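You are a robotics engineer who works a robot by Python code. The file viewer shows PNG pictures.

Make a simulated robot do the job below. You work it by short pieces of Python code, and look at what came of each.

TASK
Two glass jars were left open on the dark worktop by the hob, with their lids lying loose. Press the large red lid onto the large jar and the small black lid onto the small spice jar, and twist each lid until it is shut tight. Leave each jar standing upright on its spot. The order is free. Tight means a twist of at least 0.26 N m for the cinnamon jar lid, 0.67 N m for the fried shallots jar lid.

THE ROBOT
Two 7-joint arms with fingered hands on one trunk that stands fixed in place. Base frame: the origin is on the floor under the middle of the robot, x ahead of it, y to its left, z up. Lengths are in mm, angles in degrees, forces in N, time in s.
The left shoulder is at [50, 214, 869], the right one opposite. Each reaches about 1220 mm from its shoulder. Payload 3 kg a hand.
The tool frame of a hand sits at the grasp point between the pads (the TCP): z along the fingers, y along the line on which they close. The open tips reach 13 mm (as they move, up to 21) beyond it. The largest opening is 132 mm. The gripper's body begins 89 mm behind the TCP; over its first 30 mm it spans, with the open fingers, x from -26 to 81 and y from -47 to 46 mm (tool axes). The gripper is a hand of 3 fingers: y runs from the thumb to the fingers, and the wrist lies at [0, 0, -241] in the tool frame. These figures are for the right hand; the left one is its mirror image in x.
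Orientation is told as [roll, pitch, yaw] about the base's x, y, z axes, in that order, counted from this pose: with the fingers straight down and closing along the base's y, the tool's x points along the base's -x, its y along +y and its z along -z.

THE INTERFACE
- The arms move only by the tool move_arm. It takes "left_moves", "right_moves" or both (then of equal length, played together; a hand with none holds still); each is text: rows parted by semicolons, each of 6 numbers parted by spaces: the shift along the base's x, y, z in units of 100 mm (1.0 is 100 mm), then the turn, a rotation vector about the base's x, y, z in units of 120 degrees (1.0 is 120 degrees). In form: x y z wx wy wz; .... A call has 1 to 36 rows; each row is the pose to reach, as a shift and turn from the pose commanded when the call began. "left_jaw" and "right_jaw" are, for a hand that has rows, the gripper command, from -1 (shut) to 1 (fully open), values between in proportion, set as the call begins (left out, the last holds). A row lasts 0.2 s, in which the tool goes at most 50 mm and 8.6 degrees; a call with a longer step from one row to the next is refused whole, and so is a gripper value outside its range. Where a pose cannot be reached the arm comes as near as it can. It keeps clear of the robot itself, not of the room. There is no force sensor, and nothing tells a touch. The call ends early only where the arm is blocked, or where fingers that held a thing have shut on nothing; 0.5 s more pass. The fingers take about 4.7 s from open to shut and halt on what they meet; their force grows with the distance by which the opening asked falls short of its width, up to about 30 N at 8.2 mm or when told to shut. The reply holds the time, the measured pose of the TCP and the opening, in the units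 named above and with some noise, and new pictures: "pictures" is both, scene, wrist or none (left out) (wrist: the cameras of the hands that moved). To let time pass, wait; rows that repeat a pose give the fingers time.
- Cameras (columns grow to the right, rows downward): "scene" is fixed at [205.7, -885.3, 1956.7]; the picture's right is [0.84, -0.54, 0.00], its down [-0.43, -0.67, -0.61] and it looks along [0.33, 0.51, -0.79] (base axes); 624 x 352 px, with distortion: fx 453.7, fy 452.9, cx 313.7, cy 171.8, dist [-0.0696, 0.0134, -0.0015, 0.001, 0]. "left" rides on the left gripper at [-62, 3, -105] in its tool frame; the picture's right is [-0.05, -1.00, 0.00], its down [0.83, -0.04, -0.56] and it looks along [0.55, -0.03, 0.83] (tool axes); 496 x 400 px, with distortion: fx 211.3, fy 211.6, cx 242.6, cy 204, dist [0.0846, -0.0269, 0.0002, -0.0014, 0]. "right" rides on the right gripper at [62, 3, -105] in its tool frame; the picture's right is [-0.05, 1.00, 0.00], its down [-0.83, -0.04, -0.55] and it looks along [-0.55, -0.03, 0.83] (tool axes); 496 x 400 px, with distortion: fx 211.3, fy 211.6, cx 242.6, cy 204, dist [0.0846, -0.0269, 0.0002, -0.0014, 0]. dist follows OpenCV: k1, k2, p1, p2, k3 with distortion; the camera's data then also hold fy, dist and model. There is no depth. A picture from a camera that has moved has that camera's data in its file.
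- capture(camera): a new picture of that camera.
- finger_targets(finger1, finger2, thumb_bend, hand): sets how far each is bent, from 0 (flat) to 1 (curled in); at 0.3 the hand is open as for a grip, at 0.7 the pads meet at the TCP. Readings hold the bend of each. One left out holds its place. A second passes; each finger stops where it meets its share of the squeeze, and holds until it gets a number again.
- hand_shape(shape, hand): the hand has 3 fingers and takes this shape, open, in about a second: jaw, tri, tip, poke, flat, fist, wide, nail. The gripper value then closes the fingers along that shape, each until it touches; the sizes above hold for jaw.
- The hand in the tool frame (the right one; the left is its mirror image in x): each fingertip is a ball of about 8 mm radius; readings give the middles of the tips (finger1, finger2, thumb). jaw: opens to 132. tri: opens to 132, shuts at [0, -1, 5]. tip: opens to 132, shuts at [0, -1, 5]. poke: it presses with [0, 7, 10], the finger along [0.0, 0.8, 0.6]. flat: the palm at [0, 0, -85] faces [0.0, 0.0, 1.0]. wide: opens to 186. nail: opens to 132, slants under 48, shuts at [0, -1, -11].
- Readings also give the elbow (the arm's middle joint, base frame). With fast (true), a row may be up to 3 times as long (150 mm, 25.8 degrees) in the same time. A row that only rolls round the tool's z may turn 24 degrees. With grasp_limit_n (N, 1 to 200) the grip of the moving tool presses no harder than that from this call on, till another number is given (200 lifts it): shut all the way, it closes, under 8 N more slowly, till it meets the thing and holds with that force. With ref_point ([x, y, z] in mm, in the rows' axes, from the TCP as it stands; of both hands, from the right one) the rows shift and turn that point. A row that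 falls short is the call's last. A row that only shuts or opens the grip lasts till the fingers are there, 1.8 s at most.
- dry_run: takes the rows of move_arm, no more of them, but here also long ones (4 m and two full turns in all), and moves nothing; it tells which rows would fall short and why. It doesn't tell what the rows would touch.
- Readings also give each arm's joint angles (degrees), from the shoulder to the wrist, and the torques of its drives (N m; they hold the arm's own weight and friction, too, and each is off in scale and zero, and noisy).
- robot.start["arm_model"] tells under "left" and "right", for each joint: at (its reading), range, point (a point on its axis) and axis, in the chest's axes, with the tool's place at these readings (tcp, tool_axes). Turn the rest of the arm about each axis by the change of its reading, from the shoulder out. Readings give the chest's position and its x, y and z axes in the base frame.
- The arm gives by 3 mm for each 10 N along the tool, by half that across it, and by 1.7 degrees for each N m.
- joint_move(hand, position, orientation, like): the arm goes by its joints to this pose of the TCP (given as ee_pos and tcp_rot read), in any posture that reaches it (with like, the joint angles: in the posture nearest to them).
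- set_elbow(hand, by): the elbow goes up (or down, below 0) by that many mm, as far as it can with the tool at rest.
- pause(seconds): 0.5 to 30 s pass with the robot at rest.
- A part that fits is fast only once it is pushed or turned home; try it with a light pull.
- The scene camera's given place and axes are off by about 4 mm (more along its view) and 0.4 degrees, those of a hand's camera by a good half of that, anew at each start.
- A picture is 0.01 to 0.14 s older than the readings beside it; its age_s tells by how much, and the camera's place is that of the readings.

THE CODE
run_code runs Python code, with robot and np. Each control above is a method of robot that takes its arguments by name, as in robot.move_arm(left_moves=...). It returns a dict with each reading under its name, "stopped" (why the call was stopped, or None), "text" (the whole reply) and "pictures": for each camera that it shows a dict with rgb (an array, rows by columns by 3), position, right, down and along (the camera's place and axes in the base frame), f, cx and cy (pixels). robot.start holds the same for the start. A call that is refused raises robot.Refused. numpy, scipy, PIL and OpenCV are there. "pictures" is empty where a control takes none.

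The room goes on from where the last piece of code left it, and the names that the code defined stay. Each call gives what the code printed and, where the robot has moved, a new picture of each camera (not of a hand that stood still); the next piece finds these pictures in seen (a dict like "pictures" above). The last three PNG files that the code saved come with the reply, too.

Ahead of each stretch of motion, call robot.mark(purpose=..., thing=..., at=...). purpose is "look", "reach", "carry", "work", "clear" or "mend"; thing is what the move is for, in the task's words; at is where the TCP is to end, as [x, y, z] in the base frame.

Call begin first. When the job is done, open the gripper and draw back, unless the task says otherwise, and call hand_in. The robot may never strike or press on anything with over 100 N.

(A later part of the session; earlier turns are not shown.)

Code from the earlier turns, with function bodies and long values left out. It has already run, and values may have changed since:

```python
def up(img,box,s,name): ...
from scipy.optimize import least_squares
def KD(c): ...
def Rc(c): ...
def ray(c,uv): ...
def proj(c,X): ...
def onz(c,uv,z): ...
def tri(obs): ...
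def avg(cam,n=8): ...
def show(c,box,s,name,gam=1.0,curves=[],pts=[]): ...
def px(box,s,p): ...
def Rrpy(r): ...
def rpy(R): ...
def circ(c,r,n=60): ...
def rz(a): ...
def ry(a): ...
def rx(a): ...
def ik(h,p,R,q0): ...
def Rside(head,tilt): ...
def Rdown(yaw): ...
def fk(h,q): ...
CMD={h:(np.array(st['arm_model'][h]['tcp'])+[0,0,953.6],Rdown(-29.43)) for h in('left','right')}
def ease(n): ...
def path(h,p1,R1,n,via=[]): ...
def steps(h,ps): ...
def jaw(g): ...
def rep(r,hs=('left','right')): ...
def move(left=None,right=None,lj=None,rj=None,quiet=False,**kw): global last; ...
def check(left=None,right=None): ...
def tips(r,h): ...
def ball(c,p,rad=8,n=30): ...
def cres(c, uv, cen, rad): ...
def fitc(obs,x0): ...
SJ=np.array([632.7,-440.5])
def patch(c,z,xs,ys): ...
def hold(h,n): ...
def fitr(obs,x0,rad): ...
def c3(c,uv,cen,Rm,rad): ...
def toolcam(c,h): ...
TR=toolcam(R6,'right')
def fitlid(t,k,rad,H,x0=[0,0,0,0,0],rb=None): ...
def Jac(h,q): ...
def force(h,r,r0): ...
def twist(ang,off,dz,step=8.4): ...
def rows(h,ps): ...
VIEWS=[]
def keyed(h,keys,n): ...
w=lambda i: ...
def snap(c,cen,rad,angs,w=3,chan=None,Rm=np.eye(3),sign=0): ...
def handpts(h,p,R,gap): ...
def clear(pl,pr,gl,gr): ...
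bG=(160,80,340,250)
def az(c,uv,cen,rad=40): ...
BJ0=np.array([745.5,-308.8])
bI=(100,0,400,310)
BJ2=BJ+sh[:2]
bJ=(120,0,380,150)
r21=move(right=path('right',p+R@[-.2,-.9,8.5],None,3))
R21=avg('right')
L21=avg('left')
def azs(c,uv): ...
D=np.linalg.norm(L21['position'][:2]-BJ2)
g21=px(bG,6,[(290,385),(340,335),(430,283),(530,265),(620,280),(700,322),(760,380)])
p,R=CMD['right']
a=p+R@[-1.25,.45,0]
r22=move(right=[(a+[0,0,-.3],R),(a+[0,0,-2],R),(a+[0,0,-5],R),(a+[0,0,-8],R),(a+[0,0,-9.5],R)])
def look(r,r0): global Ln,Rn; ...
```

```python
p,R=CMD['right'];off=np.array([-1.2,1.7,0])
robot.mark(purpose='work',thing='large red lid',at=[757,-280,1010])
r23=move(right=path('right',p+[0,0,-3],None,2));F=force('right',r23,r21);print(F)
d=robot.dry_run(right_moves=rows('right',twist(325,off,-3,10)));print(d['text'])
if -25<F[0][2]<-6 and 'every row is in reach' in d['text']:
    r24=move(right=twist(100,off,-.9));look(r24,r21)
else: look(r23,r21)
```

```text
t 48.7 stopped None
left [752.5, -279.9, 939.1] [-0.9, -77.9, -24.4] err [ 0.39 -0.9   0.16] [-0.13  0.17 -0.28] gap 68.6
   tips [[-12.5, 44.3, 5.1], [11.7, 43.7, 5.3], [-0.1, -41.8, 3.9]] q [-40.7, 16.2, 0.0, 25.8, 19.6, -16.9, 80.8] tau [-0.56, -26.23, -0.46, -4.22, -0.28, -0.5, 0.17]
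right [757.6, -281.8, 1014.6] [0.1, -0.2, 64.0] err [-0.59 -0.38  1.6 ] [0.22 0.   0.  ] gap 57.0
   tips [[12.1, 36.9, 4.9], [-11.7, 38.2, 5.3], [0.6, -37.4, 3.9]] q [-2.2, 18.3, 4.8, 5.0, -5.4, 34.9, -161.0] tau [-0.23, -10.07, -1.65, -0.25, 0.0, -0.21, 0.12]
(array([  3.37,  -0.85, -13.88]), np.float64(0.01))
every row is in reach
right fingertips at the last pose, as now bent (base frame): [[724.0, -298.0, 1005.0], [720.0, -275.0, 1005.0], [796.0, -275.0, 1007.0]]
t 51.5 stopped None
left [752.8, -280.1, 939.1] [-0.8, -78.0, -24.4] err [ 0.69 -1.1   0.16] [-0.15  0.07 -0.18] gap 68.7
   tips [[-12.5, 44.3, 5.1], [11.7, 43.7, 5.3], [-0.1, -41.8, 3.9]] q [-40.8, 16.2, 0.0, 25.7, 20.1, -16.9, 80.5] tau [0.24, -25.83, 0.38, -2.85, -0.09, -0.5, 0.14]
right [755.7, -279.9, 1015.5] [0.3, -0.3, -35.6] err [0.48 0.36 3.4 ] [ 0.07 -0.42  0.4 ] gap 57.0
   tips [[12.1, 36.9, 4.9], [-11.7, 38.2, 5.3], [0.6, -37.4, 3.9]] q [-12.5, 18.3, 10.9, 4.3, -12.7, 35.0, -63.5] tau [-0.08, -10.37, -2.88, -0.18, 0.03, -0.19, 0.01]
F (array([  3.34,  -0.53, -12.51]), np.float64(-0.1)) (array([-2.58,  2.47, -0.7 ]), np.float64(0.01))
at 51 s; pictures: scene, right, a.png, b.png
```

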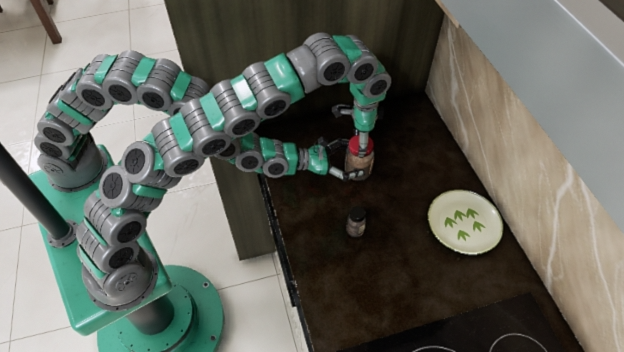

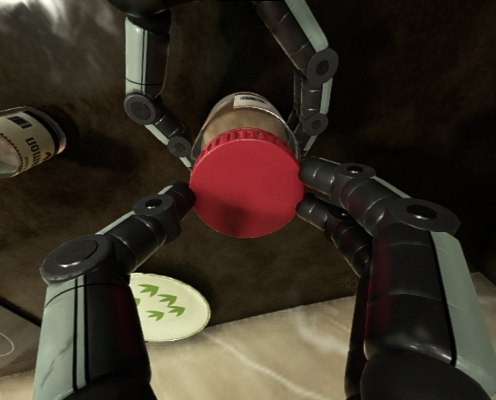

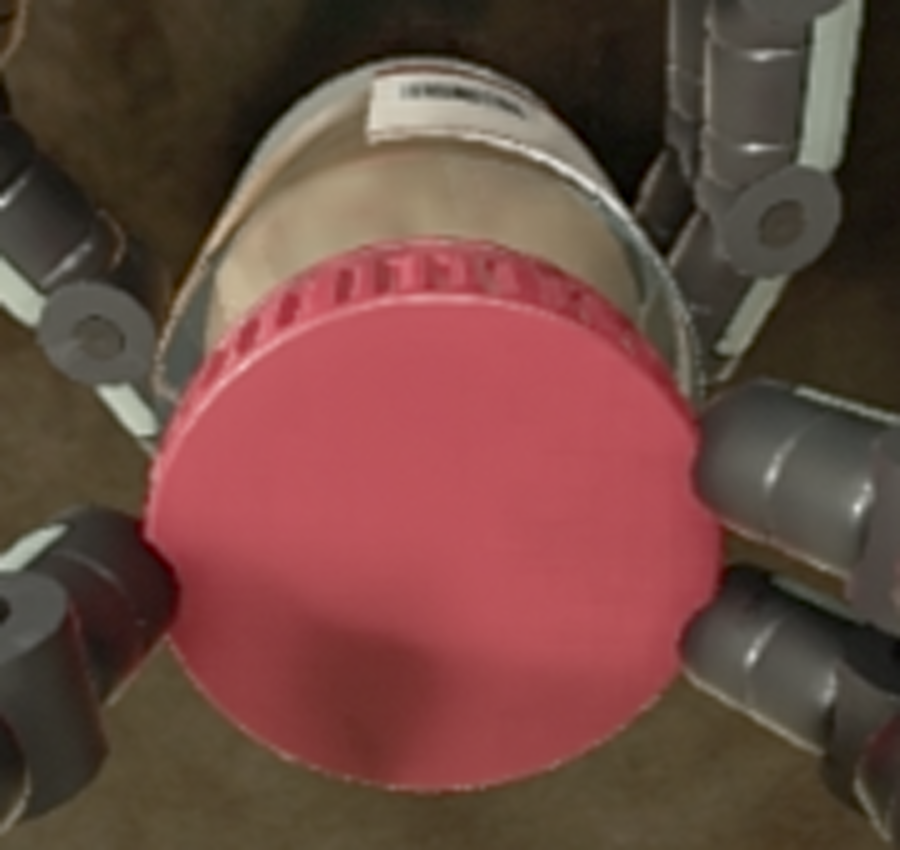

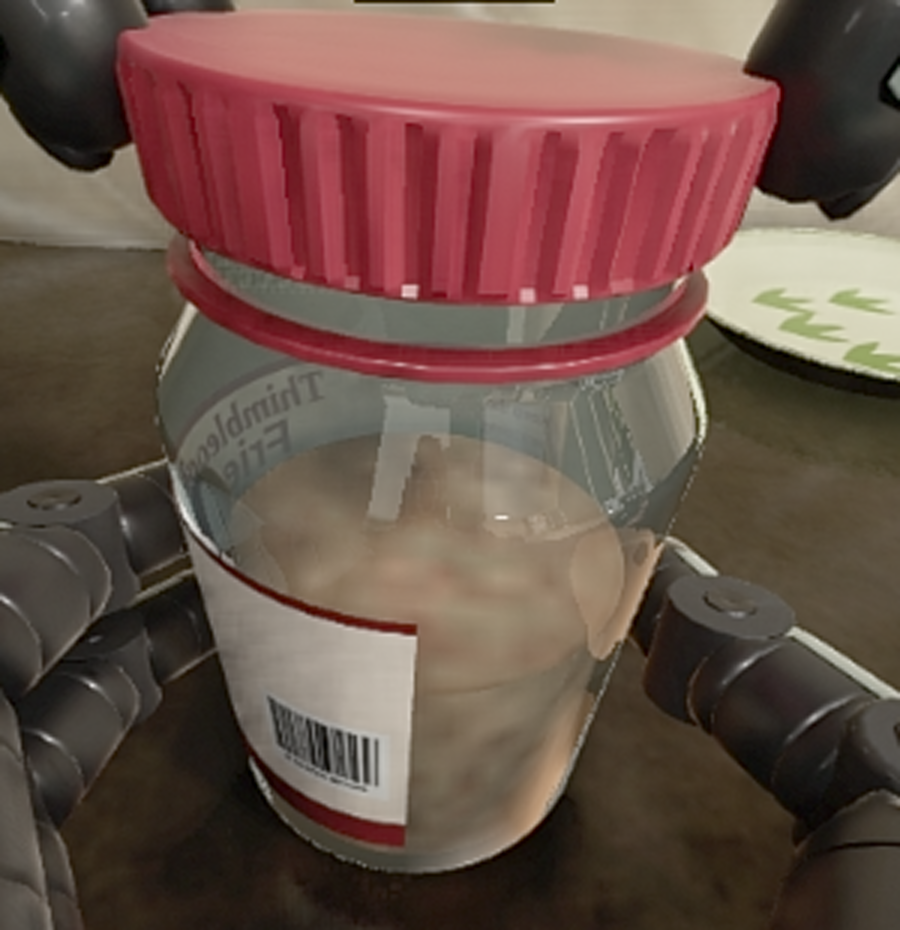

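```python
r25=move(right=twist(148,off,-1.6));look(r25,r21)
```

```text
t 55.4 stopped None
left [752.8, -279.8, 939.1] [-0.8, -78.0, -24.5] err [ 0.69 -0.8   0.16] [-0.15  0.07 -0.28] gap 68.7
   tips [[-12.5, 44.3, 5.1], [11.7, 43.7, 5.3], [-0.1, -41.8, 3.9]] q [-40.7, 16.2, 0.0, 25.7, 19.8, -16.9, 80.7] tau [-1.02, -25.99, -1.31, -5.1, -0.46, -0.56, 0.25]
right [758.6, -278.9, 1011.8] [0.6, 0.3, 176.3] err [ 0.1  -0.92  1.3 ] [-0.62 -0.26  0.3 ] gap 57.0
   tips [[12.1, 36.9, 4.9], [-11.7, 38.2, 5.3], [0.6, -37.4, 3.9]] q [-14.4, 18.7, 11.7, 3.6, -13.8, 35.5, 84.4] tau [-0.45, -14.73, -4.18, 1.08, 0.69, -0.47, 0.3]
F (array([ 2.84,  1.07, -8.09]), np.float64(0.19)) (array([-0.01, -1.11, -0.7 ]), np.float64(0.12))
at 55 s; pictures: scene, right, a.png, b.png
```

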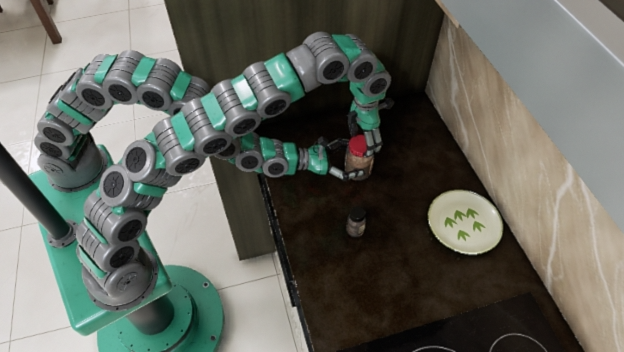

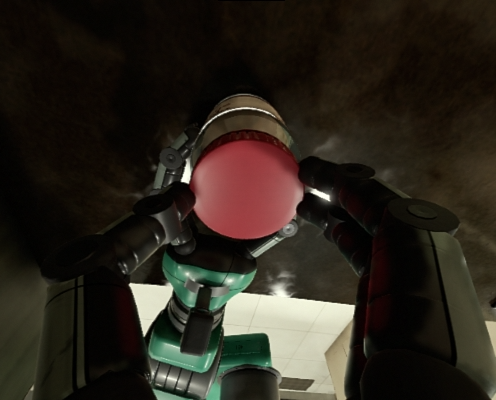

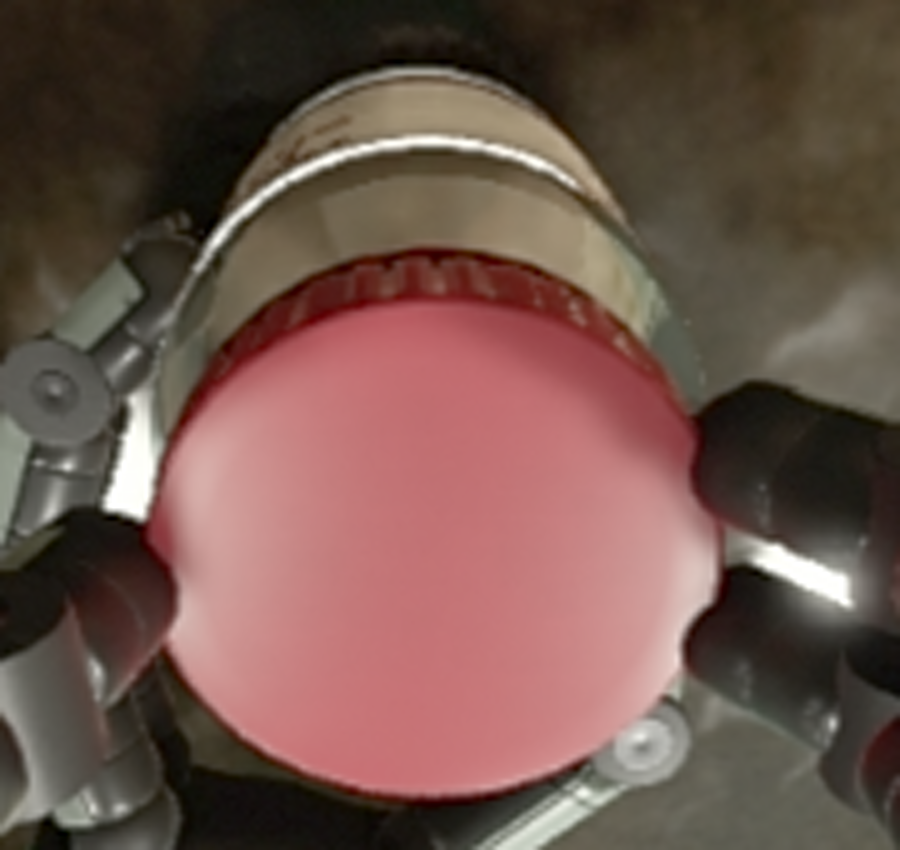

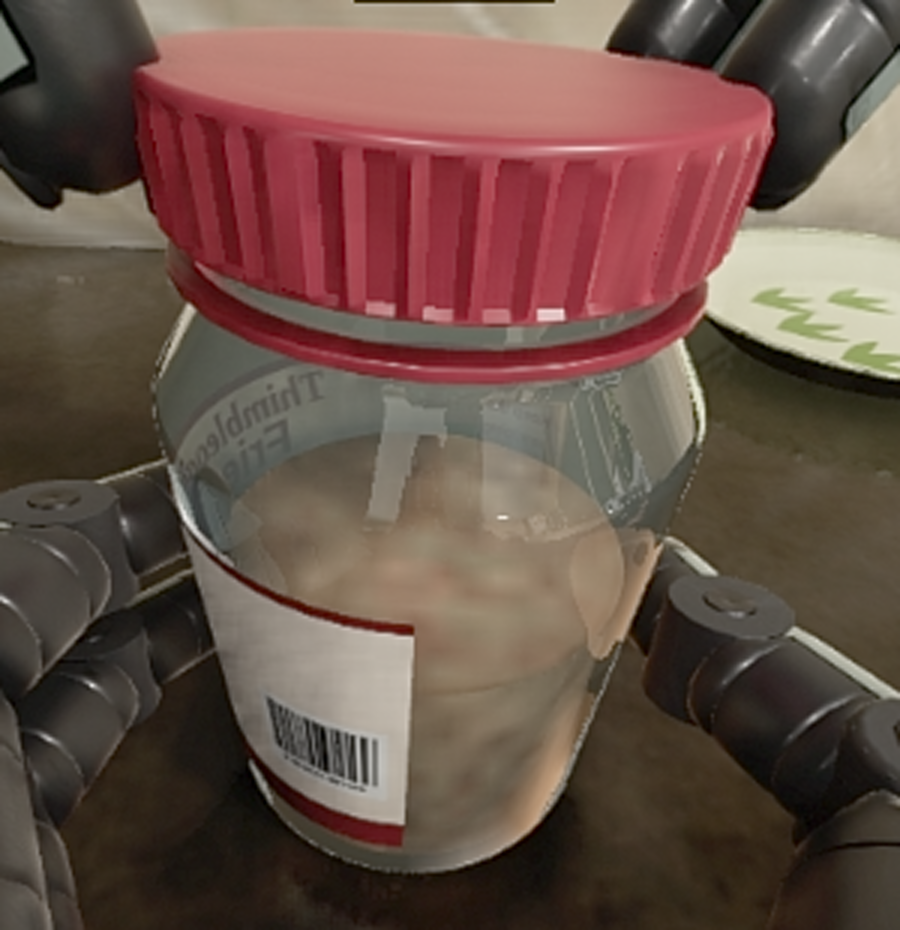

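```python
r26=move(right=twist(14,off,-1.6));print(force('right',r26,r21))
if r26['right_joint torques'][6]-.08<.75:
    r26=move(right=twist(8,off,-.3))
look(r26,r21)
```

```text
t 56.2 stopped None
left [752.4, -280.1, 939.1] [-0.7, -77.9, -25.3] err [ 0.29 -1.1   0.16] [-0.09  0.15 -0.98] gap 68.9
   tips [[-12.5, 44.3, 5.1], [11.8, 45.5, 4.7], [-0.1, -41.8, 3.9]] q [-40.4, 16.2, 0.0, 25.8, 18.5, -16.9, 81.4] tau [-0.62, -26.22, -0.77, -6.21, 0.04, -0.78, 0.37]
right [759.4, -278.9, 1011.8] [0.1, 0.3, 163.2] err [ 0.55 -0.55  2.9 ] [-0.19 -0.26  1.2 ] gap 57.1
   tips [[12.1, 36.9, 4.9], [-11.7, 38.2, 5.3], [0.6, -37.4, 3.9]] q [-12.7, 18.6, 10.8, 4.0, -12.6, 35.2, 97.7] tau [-1.23, -2.75, -2.57, 3.72, 0.79, 1.92, 0.75]
(array([ -1.06,   2.11, -22.92]), np.float64(0.64))
t 56.9 stopped None
left [751.8, -280.2, 939.1] [-0.6, -77.8, -25.8] err [-0.31 -1.2   0.16] [-0.03  0.23 -1.39] gap 69.3
   tips [[-12.2, 43.5, 5.7], [11.9, 45.0, 5.9], [-0.1, -41.8, 3.9]] q [-40.1, 16.1, -0.1, 25.9, 17.5, -16.9, 81.9] tau [0.66, -25.58, 0.44, -4.84, 0.22, -0.86, 0.47]
right [760.7, -278.4, 1011.1] [0.4, 0.0, 155.6] err [1.69 0.19 2.5 ] [-0.36  0.17  1.6 ] gap 57.6
   tips [[12.1, 36.5, 5.3], [-12.0, 39.2, 5.2], [0.6, -37.4, 3.9]] q [-13.8, 19.0, 11.4, 3.3, -13.1, 35.8, 104.8] tau [-1.57, -3.43, -2.29, 2.65, 0.93, 2.28, 1.0]
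F (array([ -2.35,   2.6 , -21.5 ]), np.float64(0.89)) (array([ 0.78,  1.4 , -0.63]), np.float64(0.34))
at 57 s; pictures: scene, right, a.png, b.png
```

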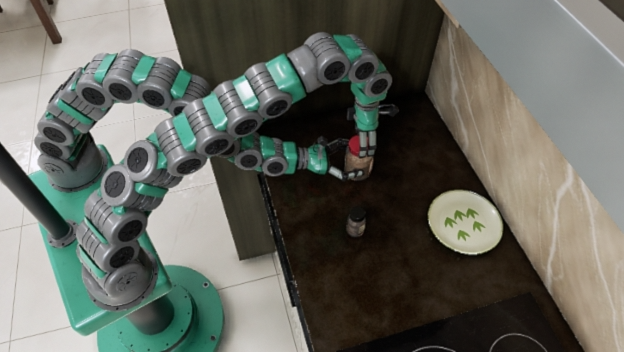

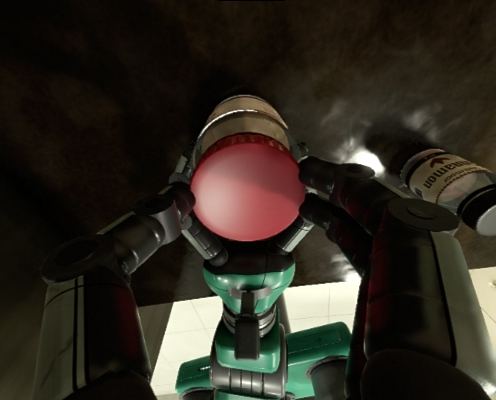

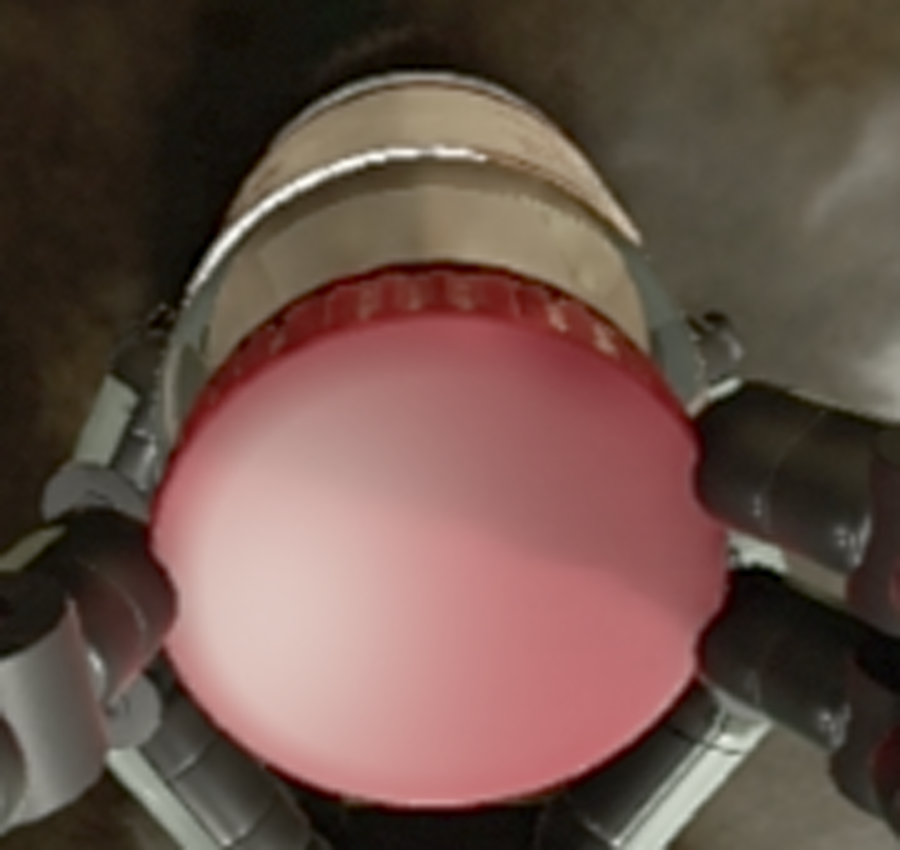

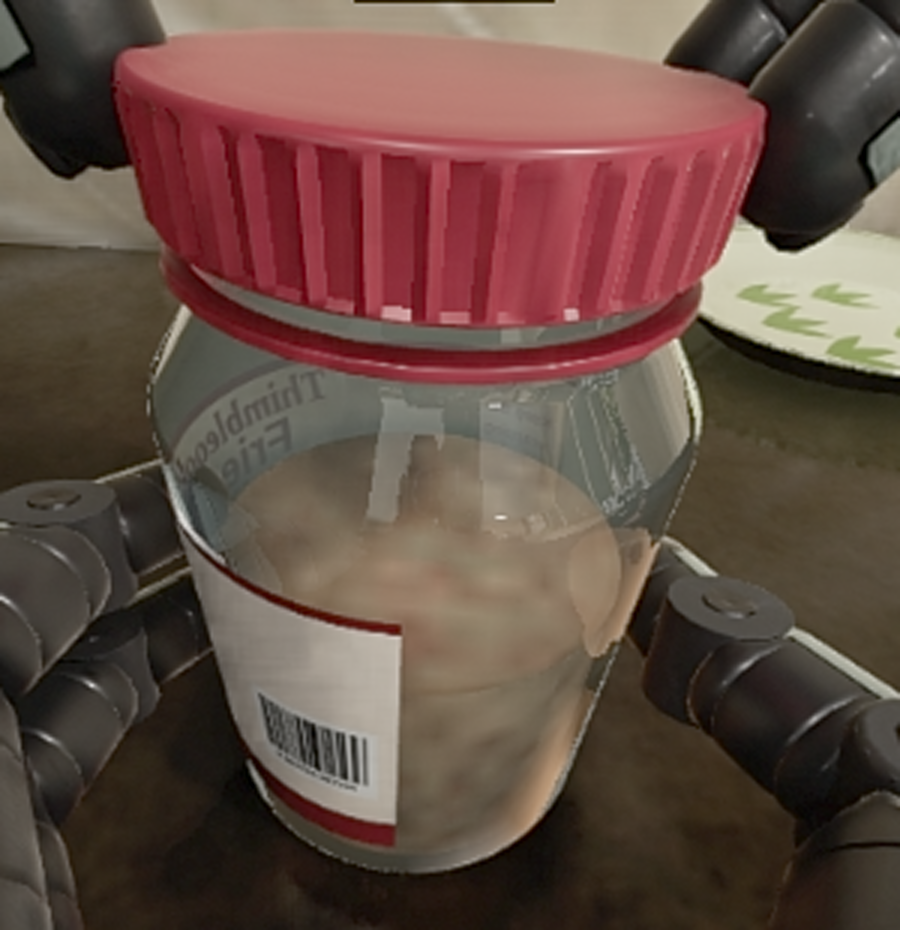

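```python
p,R=CMD['left'];pl=path('left',p-R[:,2]*125+[0,0,10],None,11,via=[p-R[:,2]*65])
p,R=CMD['right'];pr=path('right',(665,-345,1130),None,11,via=[p+[0,0,65],p+[-15,-10,110]])
BJ=BJ2;check(pl,pr);clear(pl,pr,105,85)
```

```text
L steps (np.float64(17.332349033487276), np.float64(0.0))
R steps (np.float64(24.073826733449277), np.float64(0.0))
right hand would fall short: row 6 (row 6: joint 6 at its end (1 is at the shoulder); short by 12.0 mm and 0.0 degrees; another posture of the arm reaches the last pose)
left fingertips at the last pose, as now bent (base frame): [[668.0, -191.0, 986.0], [663.0, -188.0, 962.0], [627.0, -267.0, 974.0]]
right fingertips at the last pose, as now bent (base frame): [[660.0, -383.0, 1125.0], [637.0, -375.0, 1125.0], [681.0, -312.0, 1127.0]]
arm-arm, all, panel [(141, 74, 156), (142, 85, 158), (143, 101, 161), (147, 120, 165), (178, 138, 170), (184, 153, 176), (191, 167, 182), (197, 178, 185), (203, 187, 189), (208, 193, 191), (210, 196, 192)]
[-45.22  10.77  -1.27  32.86  23.42 -20.73  85.5 ] [ 10.44  13.14   0.9    7.44  -1.48  36.94 103.9 ]
[ 749. -278.  940.] [ 759. -279. 1013.] hands 39 L small 89 L big 9 R big 0
[ 742. -274.  941.] [ 759. -279. 1025.] hands 51 L small 90 L big 10 R big 5
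[ 731. -269.  944.] [ 757. -280. 1042.] hands 67 L small 91 L big 12 R big 20
[ 718. -263.  948.] [ 754. -282. 1061.] hands 86 L small 92 L big 18 R big 37
[ 703. -256.  952.] [ 747. -287. 1081.] hands 105 L small 95 L big 28 R big 56
[ 688. -249.  957.] [ 736. -295. 1098.] hands 122 L small 99 L big 39 R big 73
[ 674. -242.  962.] [ 720. -306. 1111.] hands 136 L small 105 L big 52 R big 86
[ 661. -236.  967.] [ 702. -319. 1120.] hands 147 L small 110 L big 64 R big 96
[ 651. -232.  971.] [ 684. -331. 1126.] hands 151 L small 115 L big 74 R big 102
[ 644. -228.  974.] [ 670. -341. 1129.] hands 149 L small 118 L big 80 R big 107
[ 641. -227.  975.] [ 665. -345. 1130.] hands 148 L small 120 L big 83 R big 110
at 57 s; pictures: scene
```

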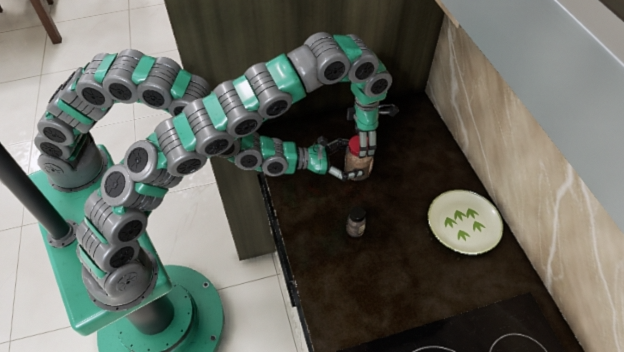

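```python
p,R=CMD['right'];pr=path('right',(645,-350,1120),None,11,via=[p+[0,0,55],p+[-25,-15,85]])
d=robot.dry_run(left_moves=rows('left',pl),right_moves=rows('right',pr));print(d['text']);clear(pl,pr,105,85)
if 'every row is in reach' in d['text']:
    robot.mark(purpose='clear',thing='large red lid and large jar',at=[645,-350,1120])
    r27=move(hold('left',1),hold('right',1),lj=jaw(104),rj=jaw(90))
    if r27['left_finger_gap']>95 and r27['right_finger_gap']>80 and not r27['stopped']:
        r28=move(pl,pr,lj=1,rj=1)
        S28=avg('scene');L28=avg('left');R28=avg('right')
        show(L28,(150,0,360,220),5,'a.png',.6);show(R28,(0,0,496,400),2,'b.png',.6);show(S28,(260,80,520,290),4,'c.png',.6)
```

```text
every row is in reach
left fingertips at the last pose, as now bent (base frame): [[668.0, -191.0, 986.0], [663.0, -188.0, 962.0], [627.0, -267.0, 974.0]]
right fingertips at the last pose, as now bent (base frame): [[640.0, -388.0, 1115.0], [617.0, -380.0, 1115.0], [661.0, -317.0, 1117.0]]
[ 749. -278.  940.] [ 759. -279. 1012.] hands 38 L small 89 L big 9 R big 0
[ 742. -274.  941.] [ 758. -279. 1022.] hands 48 L small 90 L big 10 R big 3
[ 731. -269.  944.] [ 756. -280. 1036.] hands 61 L small 91 L big 12 R big 14
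[ 718. -263.  948.] [ 751. -283. 1052.] hands 77 L small 92 L big 18 R big 28
[ 703. -256.  952.] [ 742. -289. 1068.] hands 92 L small 95 L big 28 R big 43
[ 688. -249.  957.] [ 728. -298. 1082.] hands 107 L small 99 L big 39 R big 58
[ 674. -242.  962.] [ 709. -310. 1095.] hands 121 L small 105 L big 52 R big 70
[ 661. -236.  967.] [ 688. -323. 1105.] hands 132 L small 110 L big 64 R big 81
[ 651. -232.  971.] [ 667. -336. 1113.] hands 132 L small 115 L big 74 R big 92
[ 644. -228.  974.] [ 651. -346. 1118.] hands 131 L small 118 L big 80 R big 103
[ 641. -227.  975.] [ 645. -350. 1120.] hands 132 L small 120 L big 83 R big 108
t 58.4 stopped None
left [752.5, -279.9, 939.0] [-0.9, -77.9, -24.0] err [ 0.39 -0.9   0.06] [-0.13  0.17  0.12] gap 100.8
   tips [[-12.3, 60.8, 4.9], [12.3, 59.9, 4.7], [0.0, -60.8, 4.3]] q [-40.9, 16.2, 0.0, 25.7, 20.4, -16.9, 80.4] tau [-0.32, -26.03, -0.27, -4.06, -0.23, -0.6, 0.11]
right [759.4, -278.8, 1007.8] [-0.1, 0.1, 154.0] err [ 0.39 -0.21 -0.8 ] [ 0.05 -0.13  0.  ] gap 86.2
   tips [[12.0, 52.8, 5.2], [-12.3, 52.8, 5.2], [-0.7, -54.5, 4.3]] q [-14.3, 18.9, 11.9, 3.6, -13.3, 35.5, 106.4] tau [-0.41, -18.7, -4.51, -2.52, 0.26, -0.14, 0.09]
t 61.1 stopped None
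left [641.3, -227.2, 975.0] [-0.9, -78.0, -24.0] err [0.   0.12 0.08] [-0.17  0.08  0.12] gap 132.1
   tips [[-12.2, 74.1, 4.4], [11.9, 74.2, 4.7], [0.4, -76.5, 3.8]] q [-45.7, 10.7, 0.7, 32.9, 22.4, -21.0, 82.8] tau [-0.16, -20.89, -0.55, -4.44, -0.18, -0.55, 0.08]
right [645.9, -349.4, 1121.0] [-0.1, 0.2, 154.0] err [0.9 0.6 1. ] [ 0.   -0.22  0.  ] gap 131.6
   tips [[12.0, 74.6, 6.1], [-12.5, 74.0, 4.7], [0.1, -74.6, 4.7]] q [-0.6, 11.5, 7.8, 9.5, -13.2, 35.3, 104.0] tau [-0.69, -16.2, -4.64, -1.99, 0.31, -0.23, 0.05]
at 61 s; pictures: scene, right, left, a.png, b.png, c.png
```

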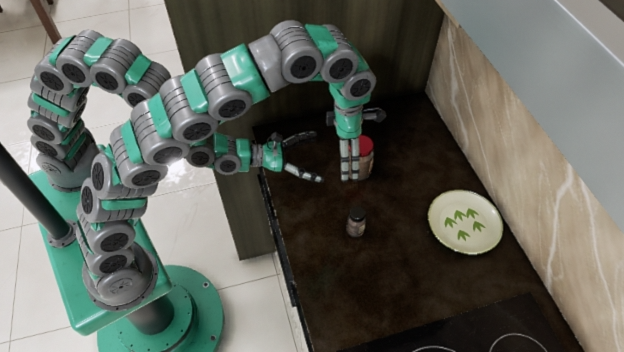

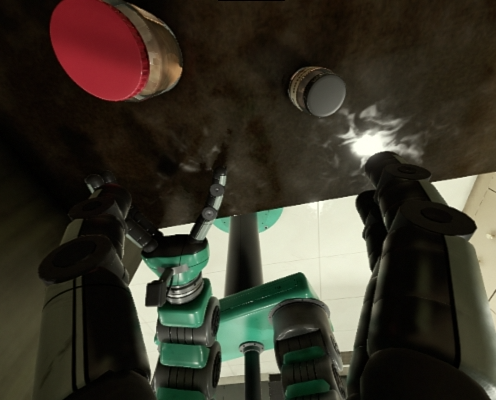

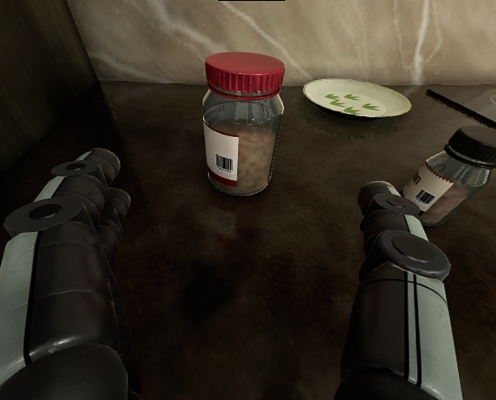

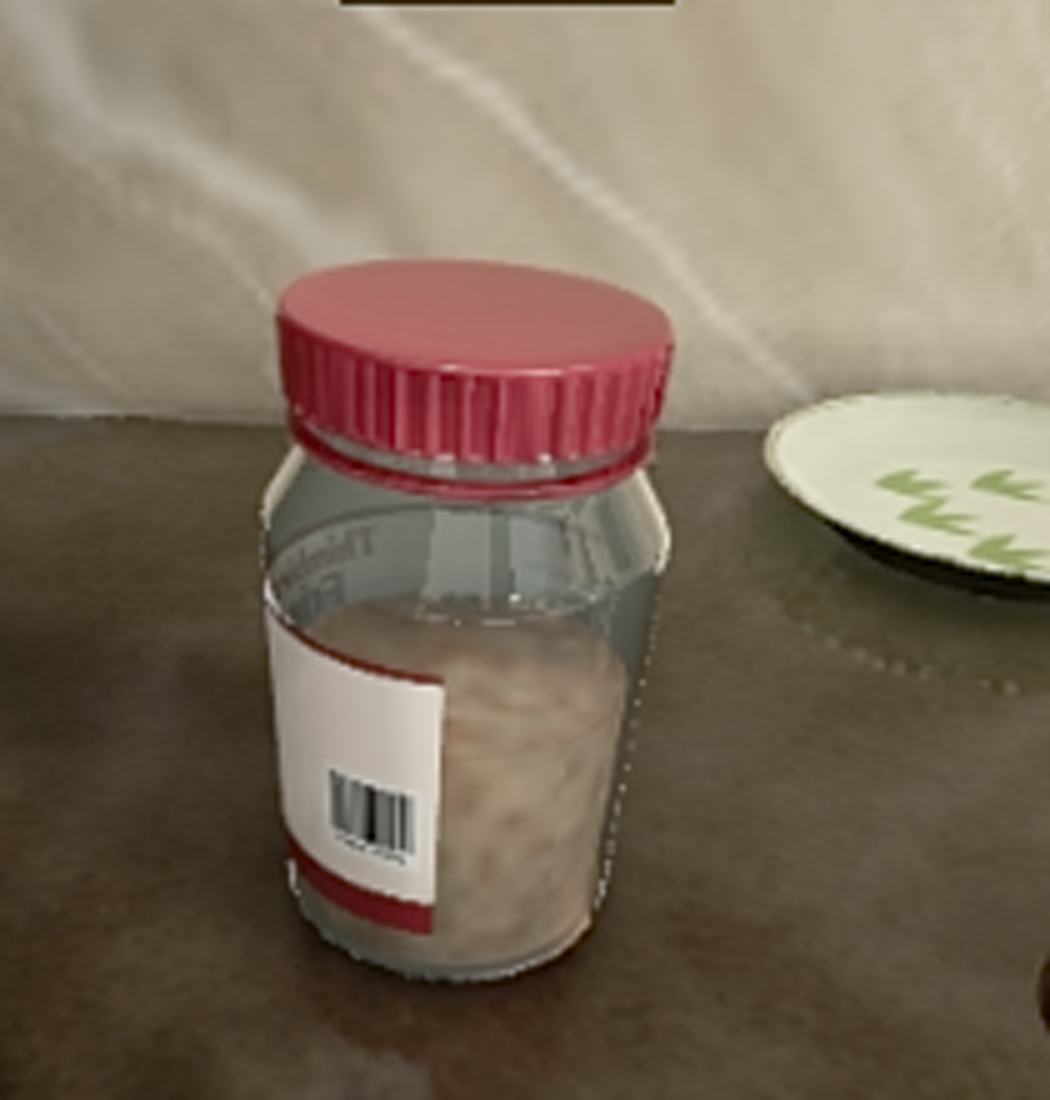

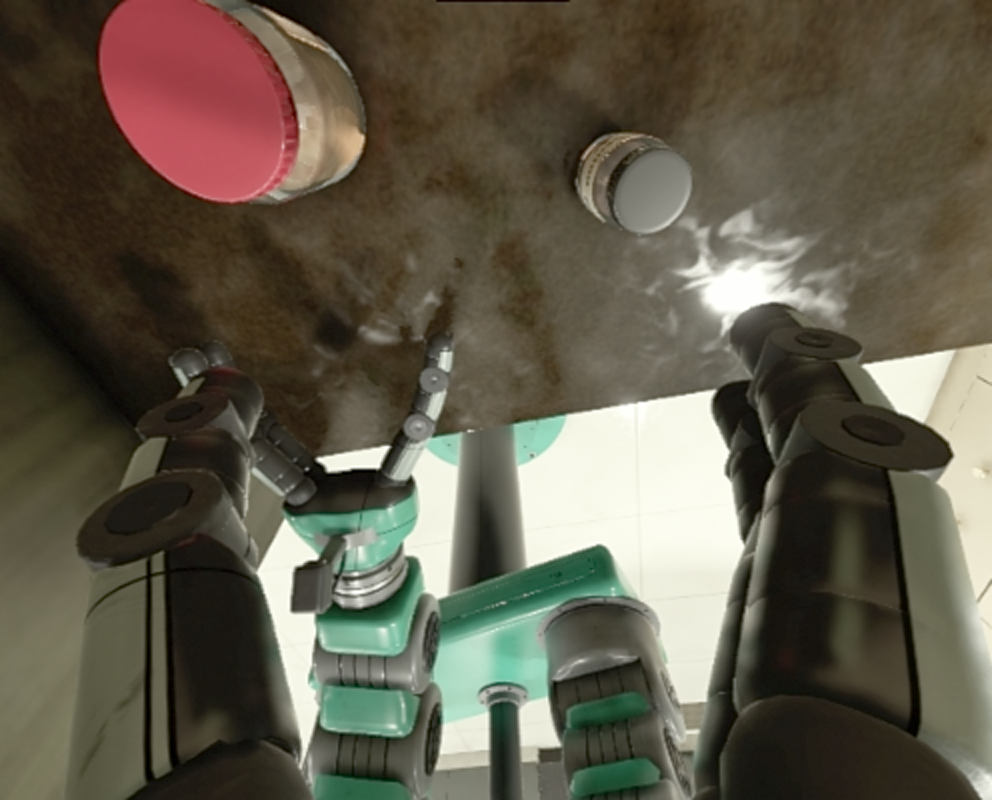

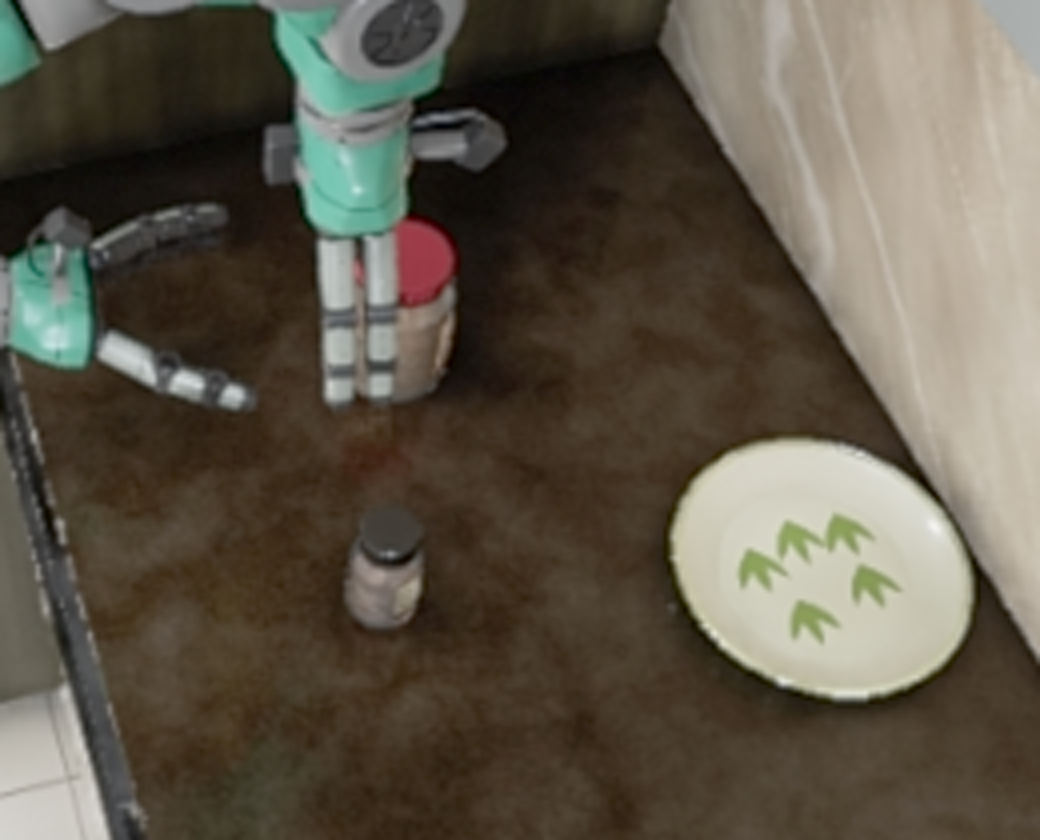

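```python
b=px((150,0,360,220),5,[(305,920),(360,963),(450,982),(530,970),(585,935)])
s=least_squares(lambda x:cres(L28,b,[x[0],x[1],891],39.5),[756,-279]);print('big',s.x,np.linalg.norm(s.x-BJ0))
x=onz(R28,(325.5,95),977);print('small',x,np.linalg.norm(x[:2]-SJ))
```

```text
big [ 756.46 -280.34] 30.49892157693461
small [ 631.54 -438.78  977.  ] 2.0791924693793415
at 61 s; pictures: none, as the robot has not moved
```

Request:
hand_in()

```text
Handed in.
```

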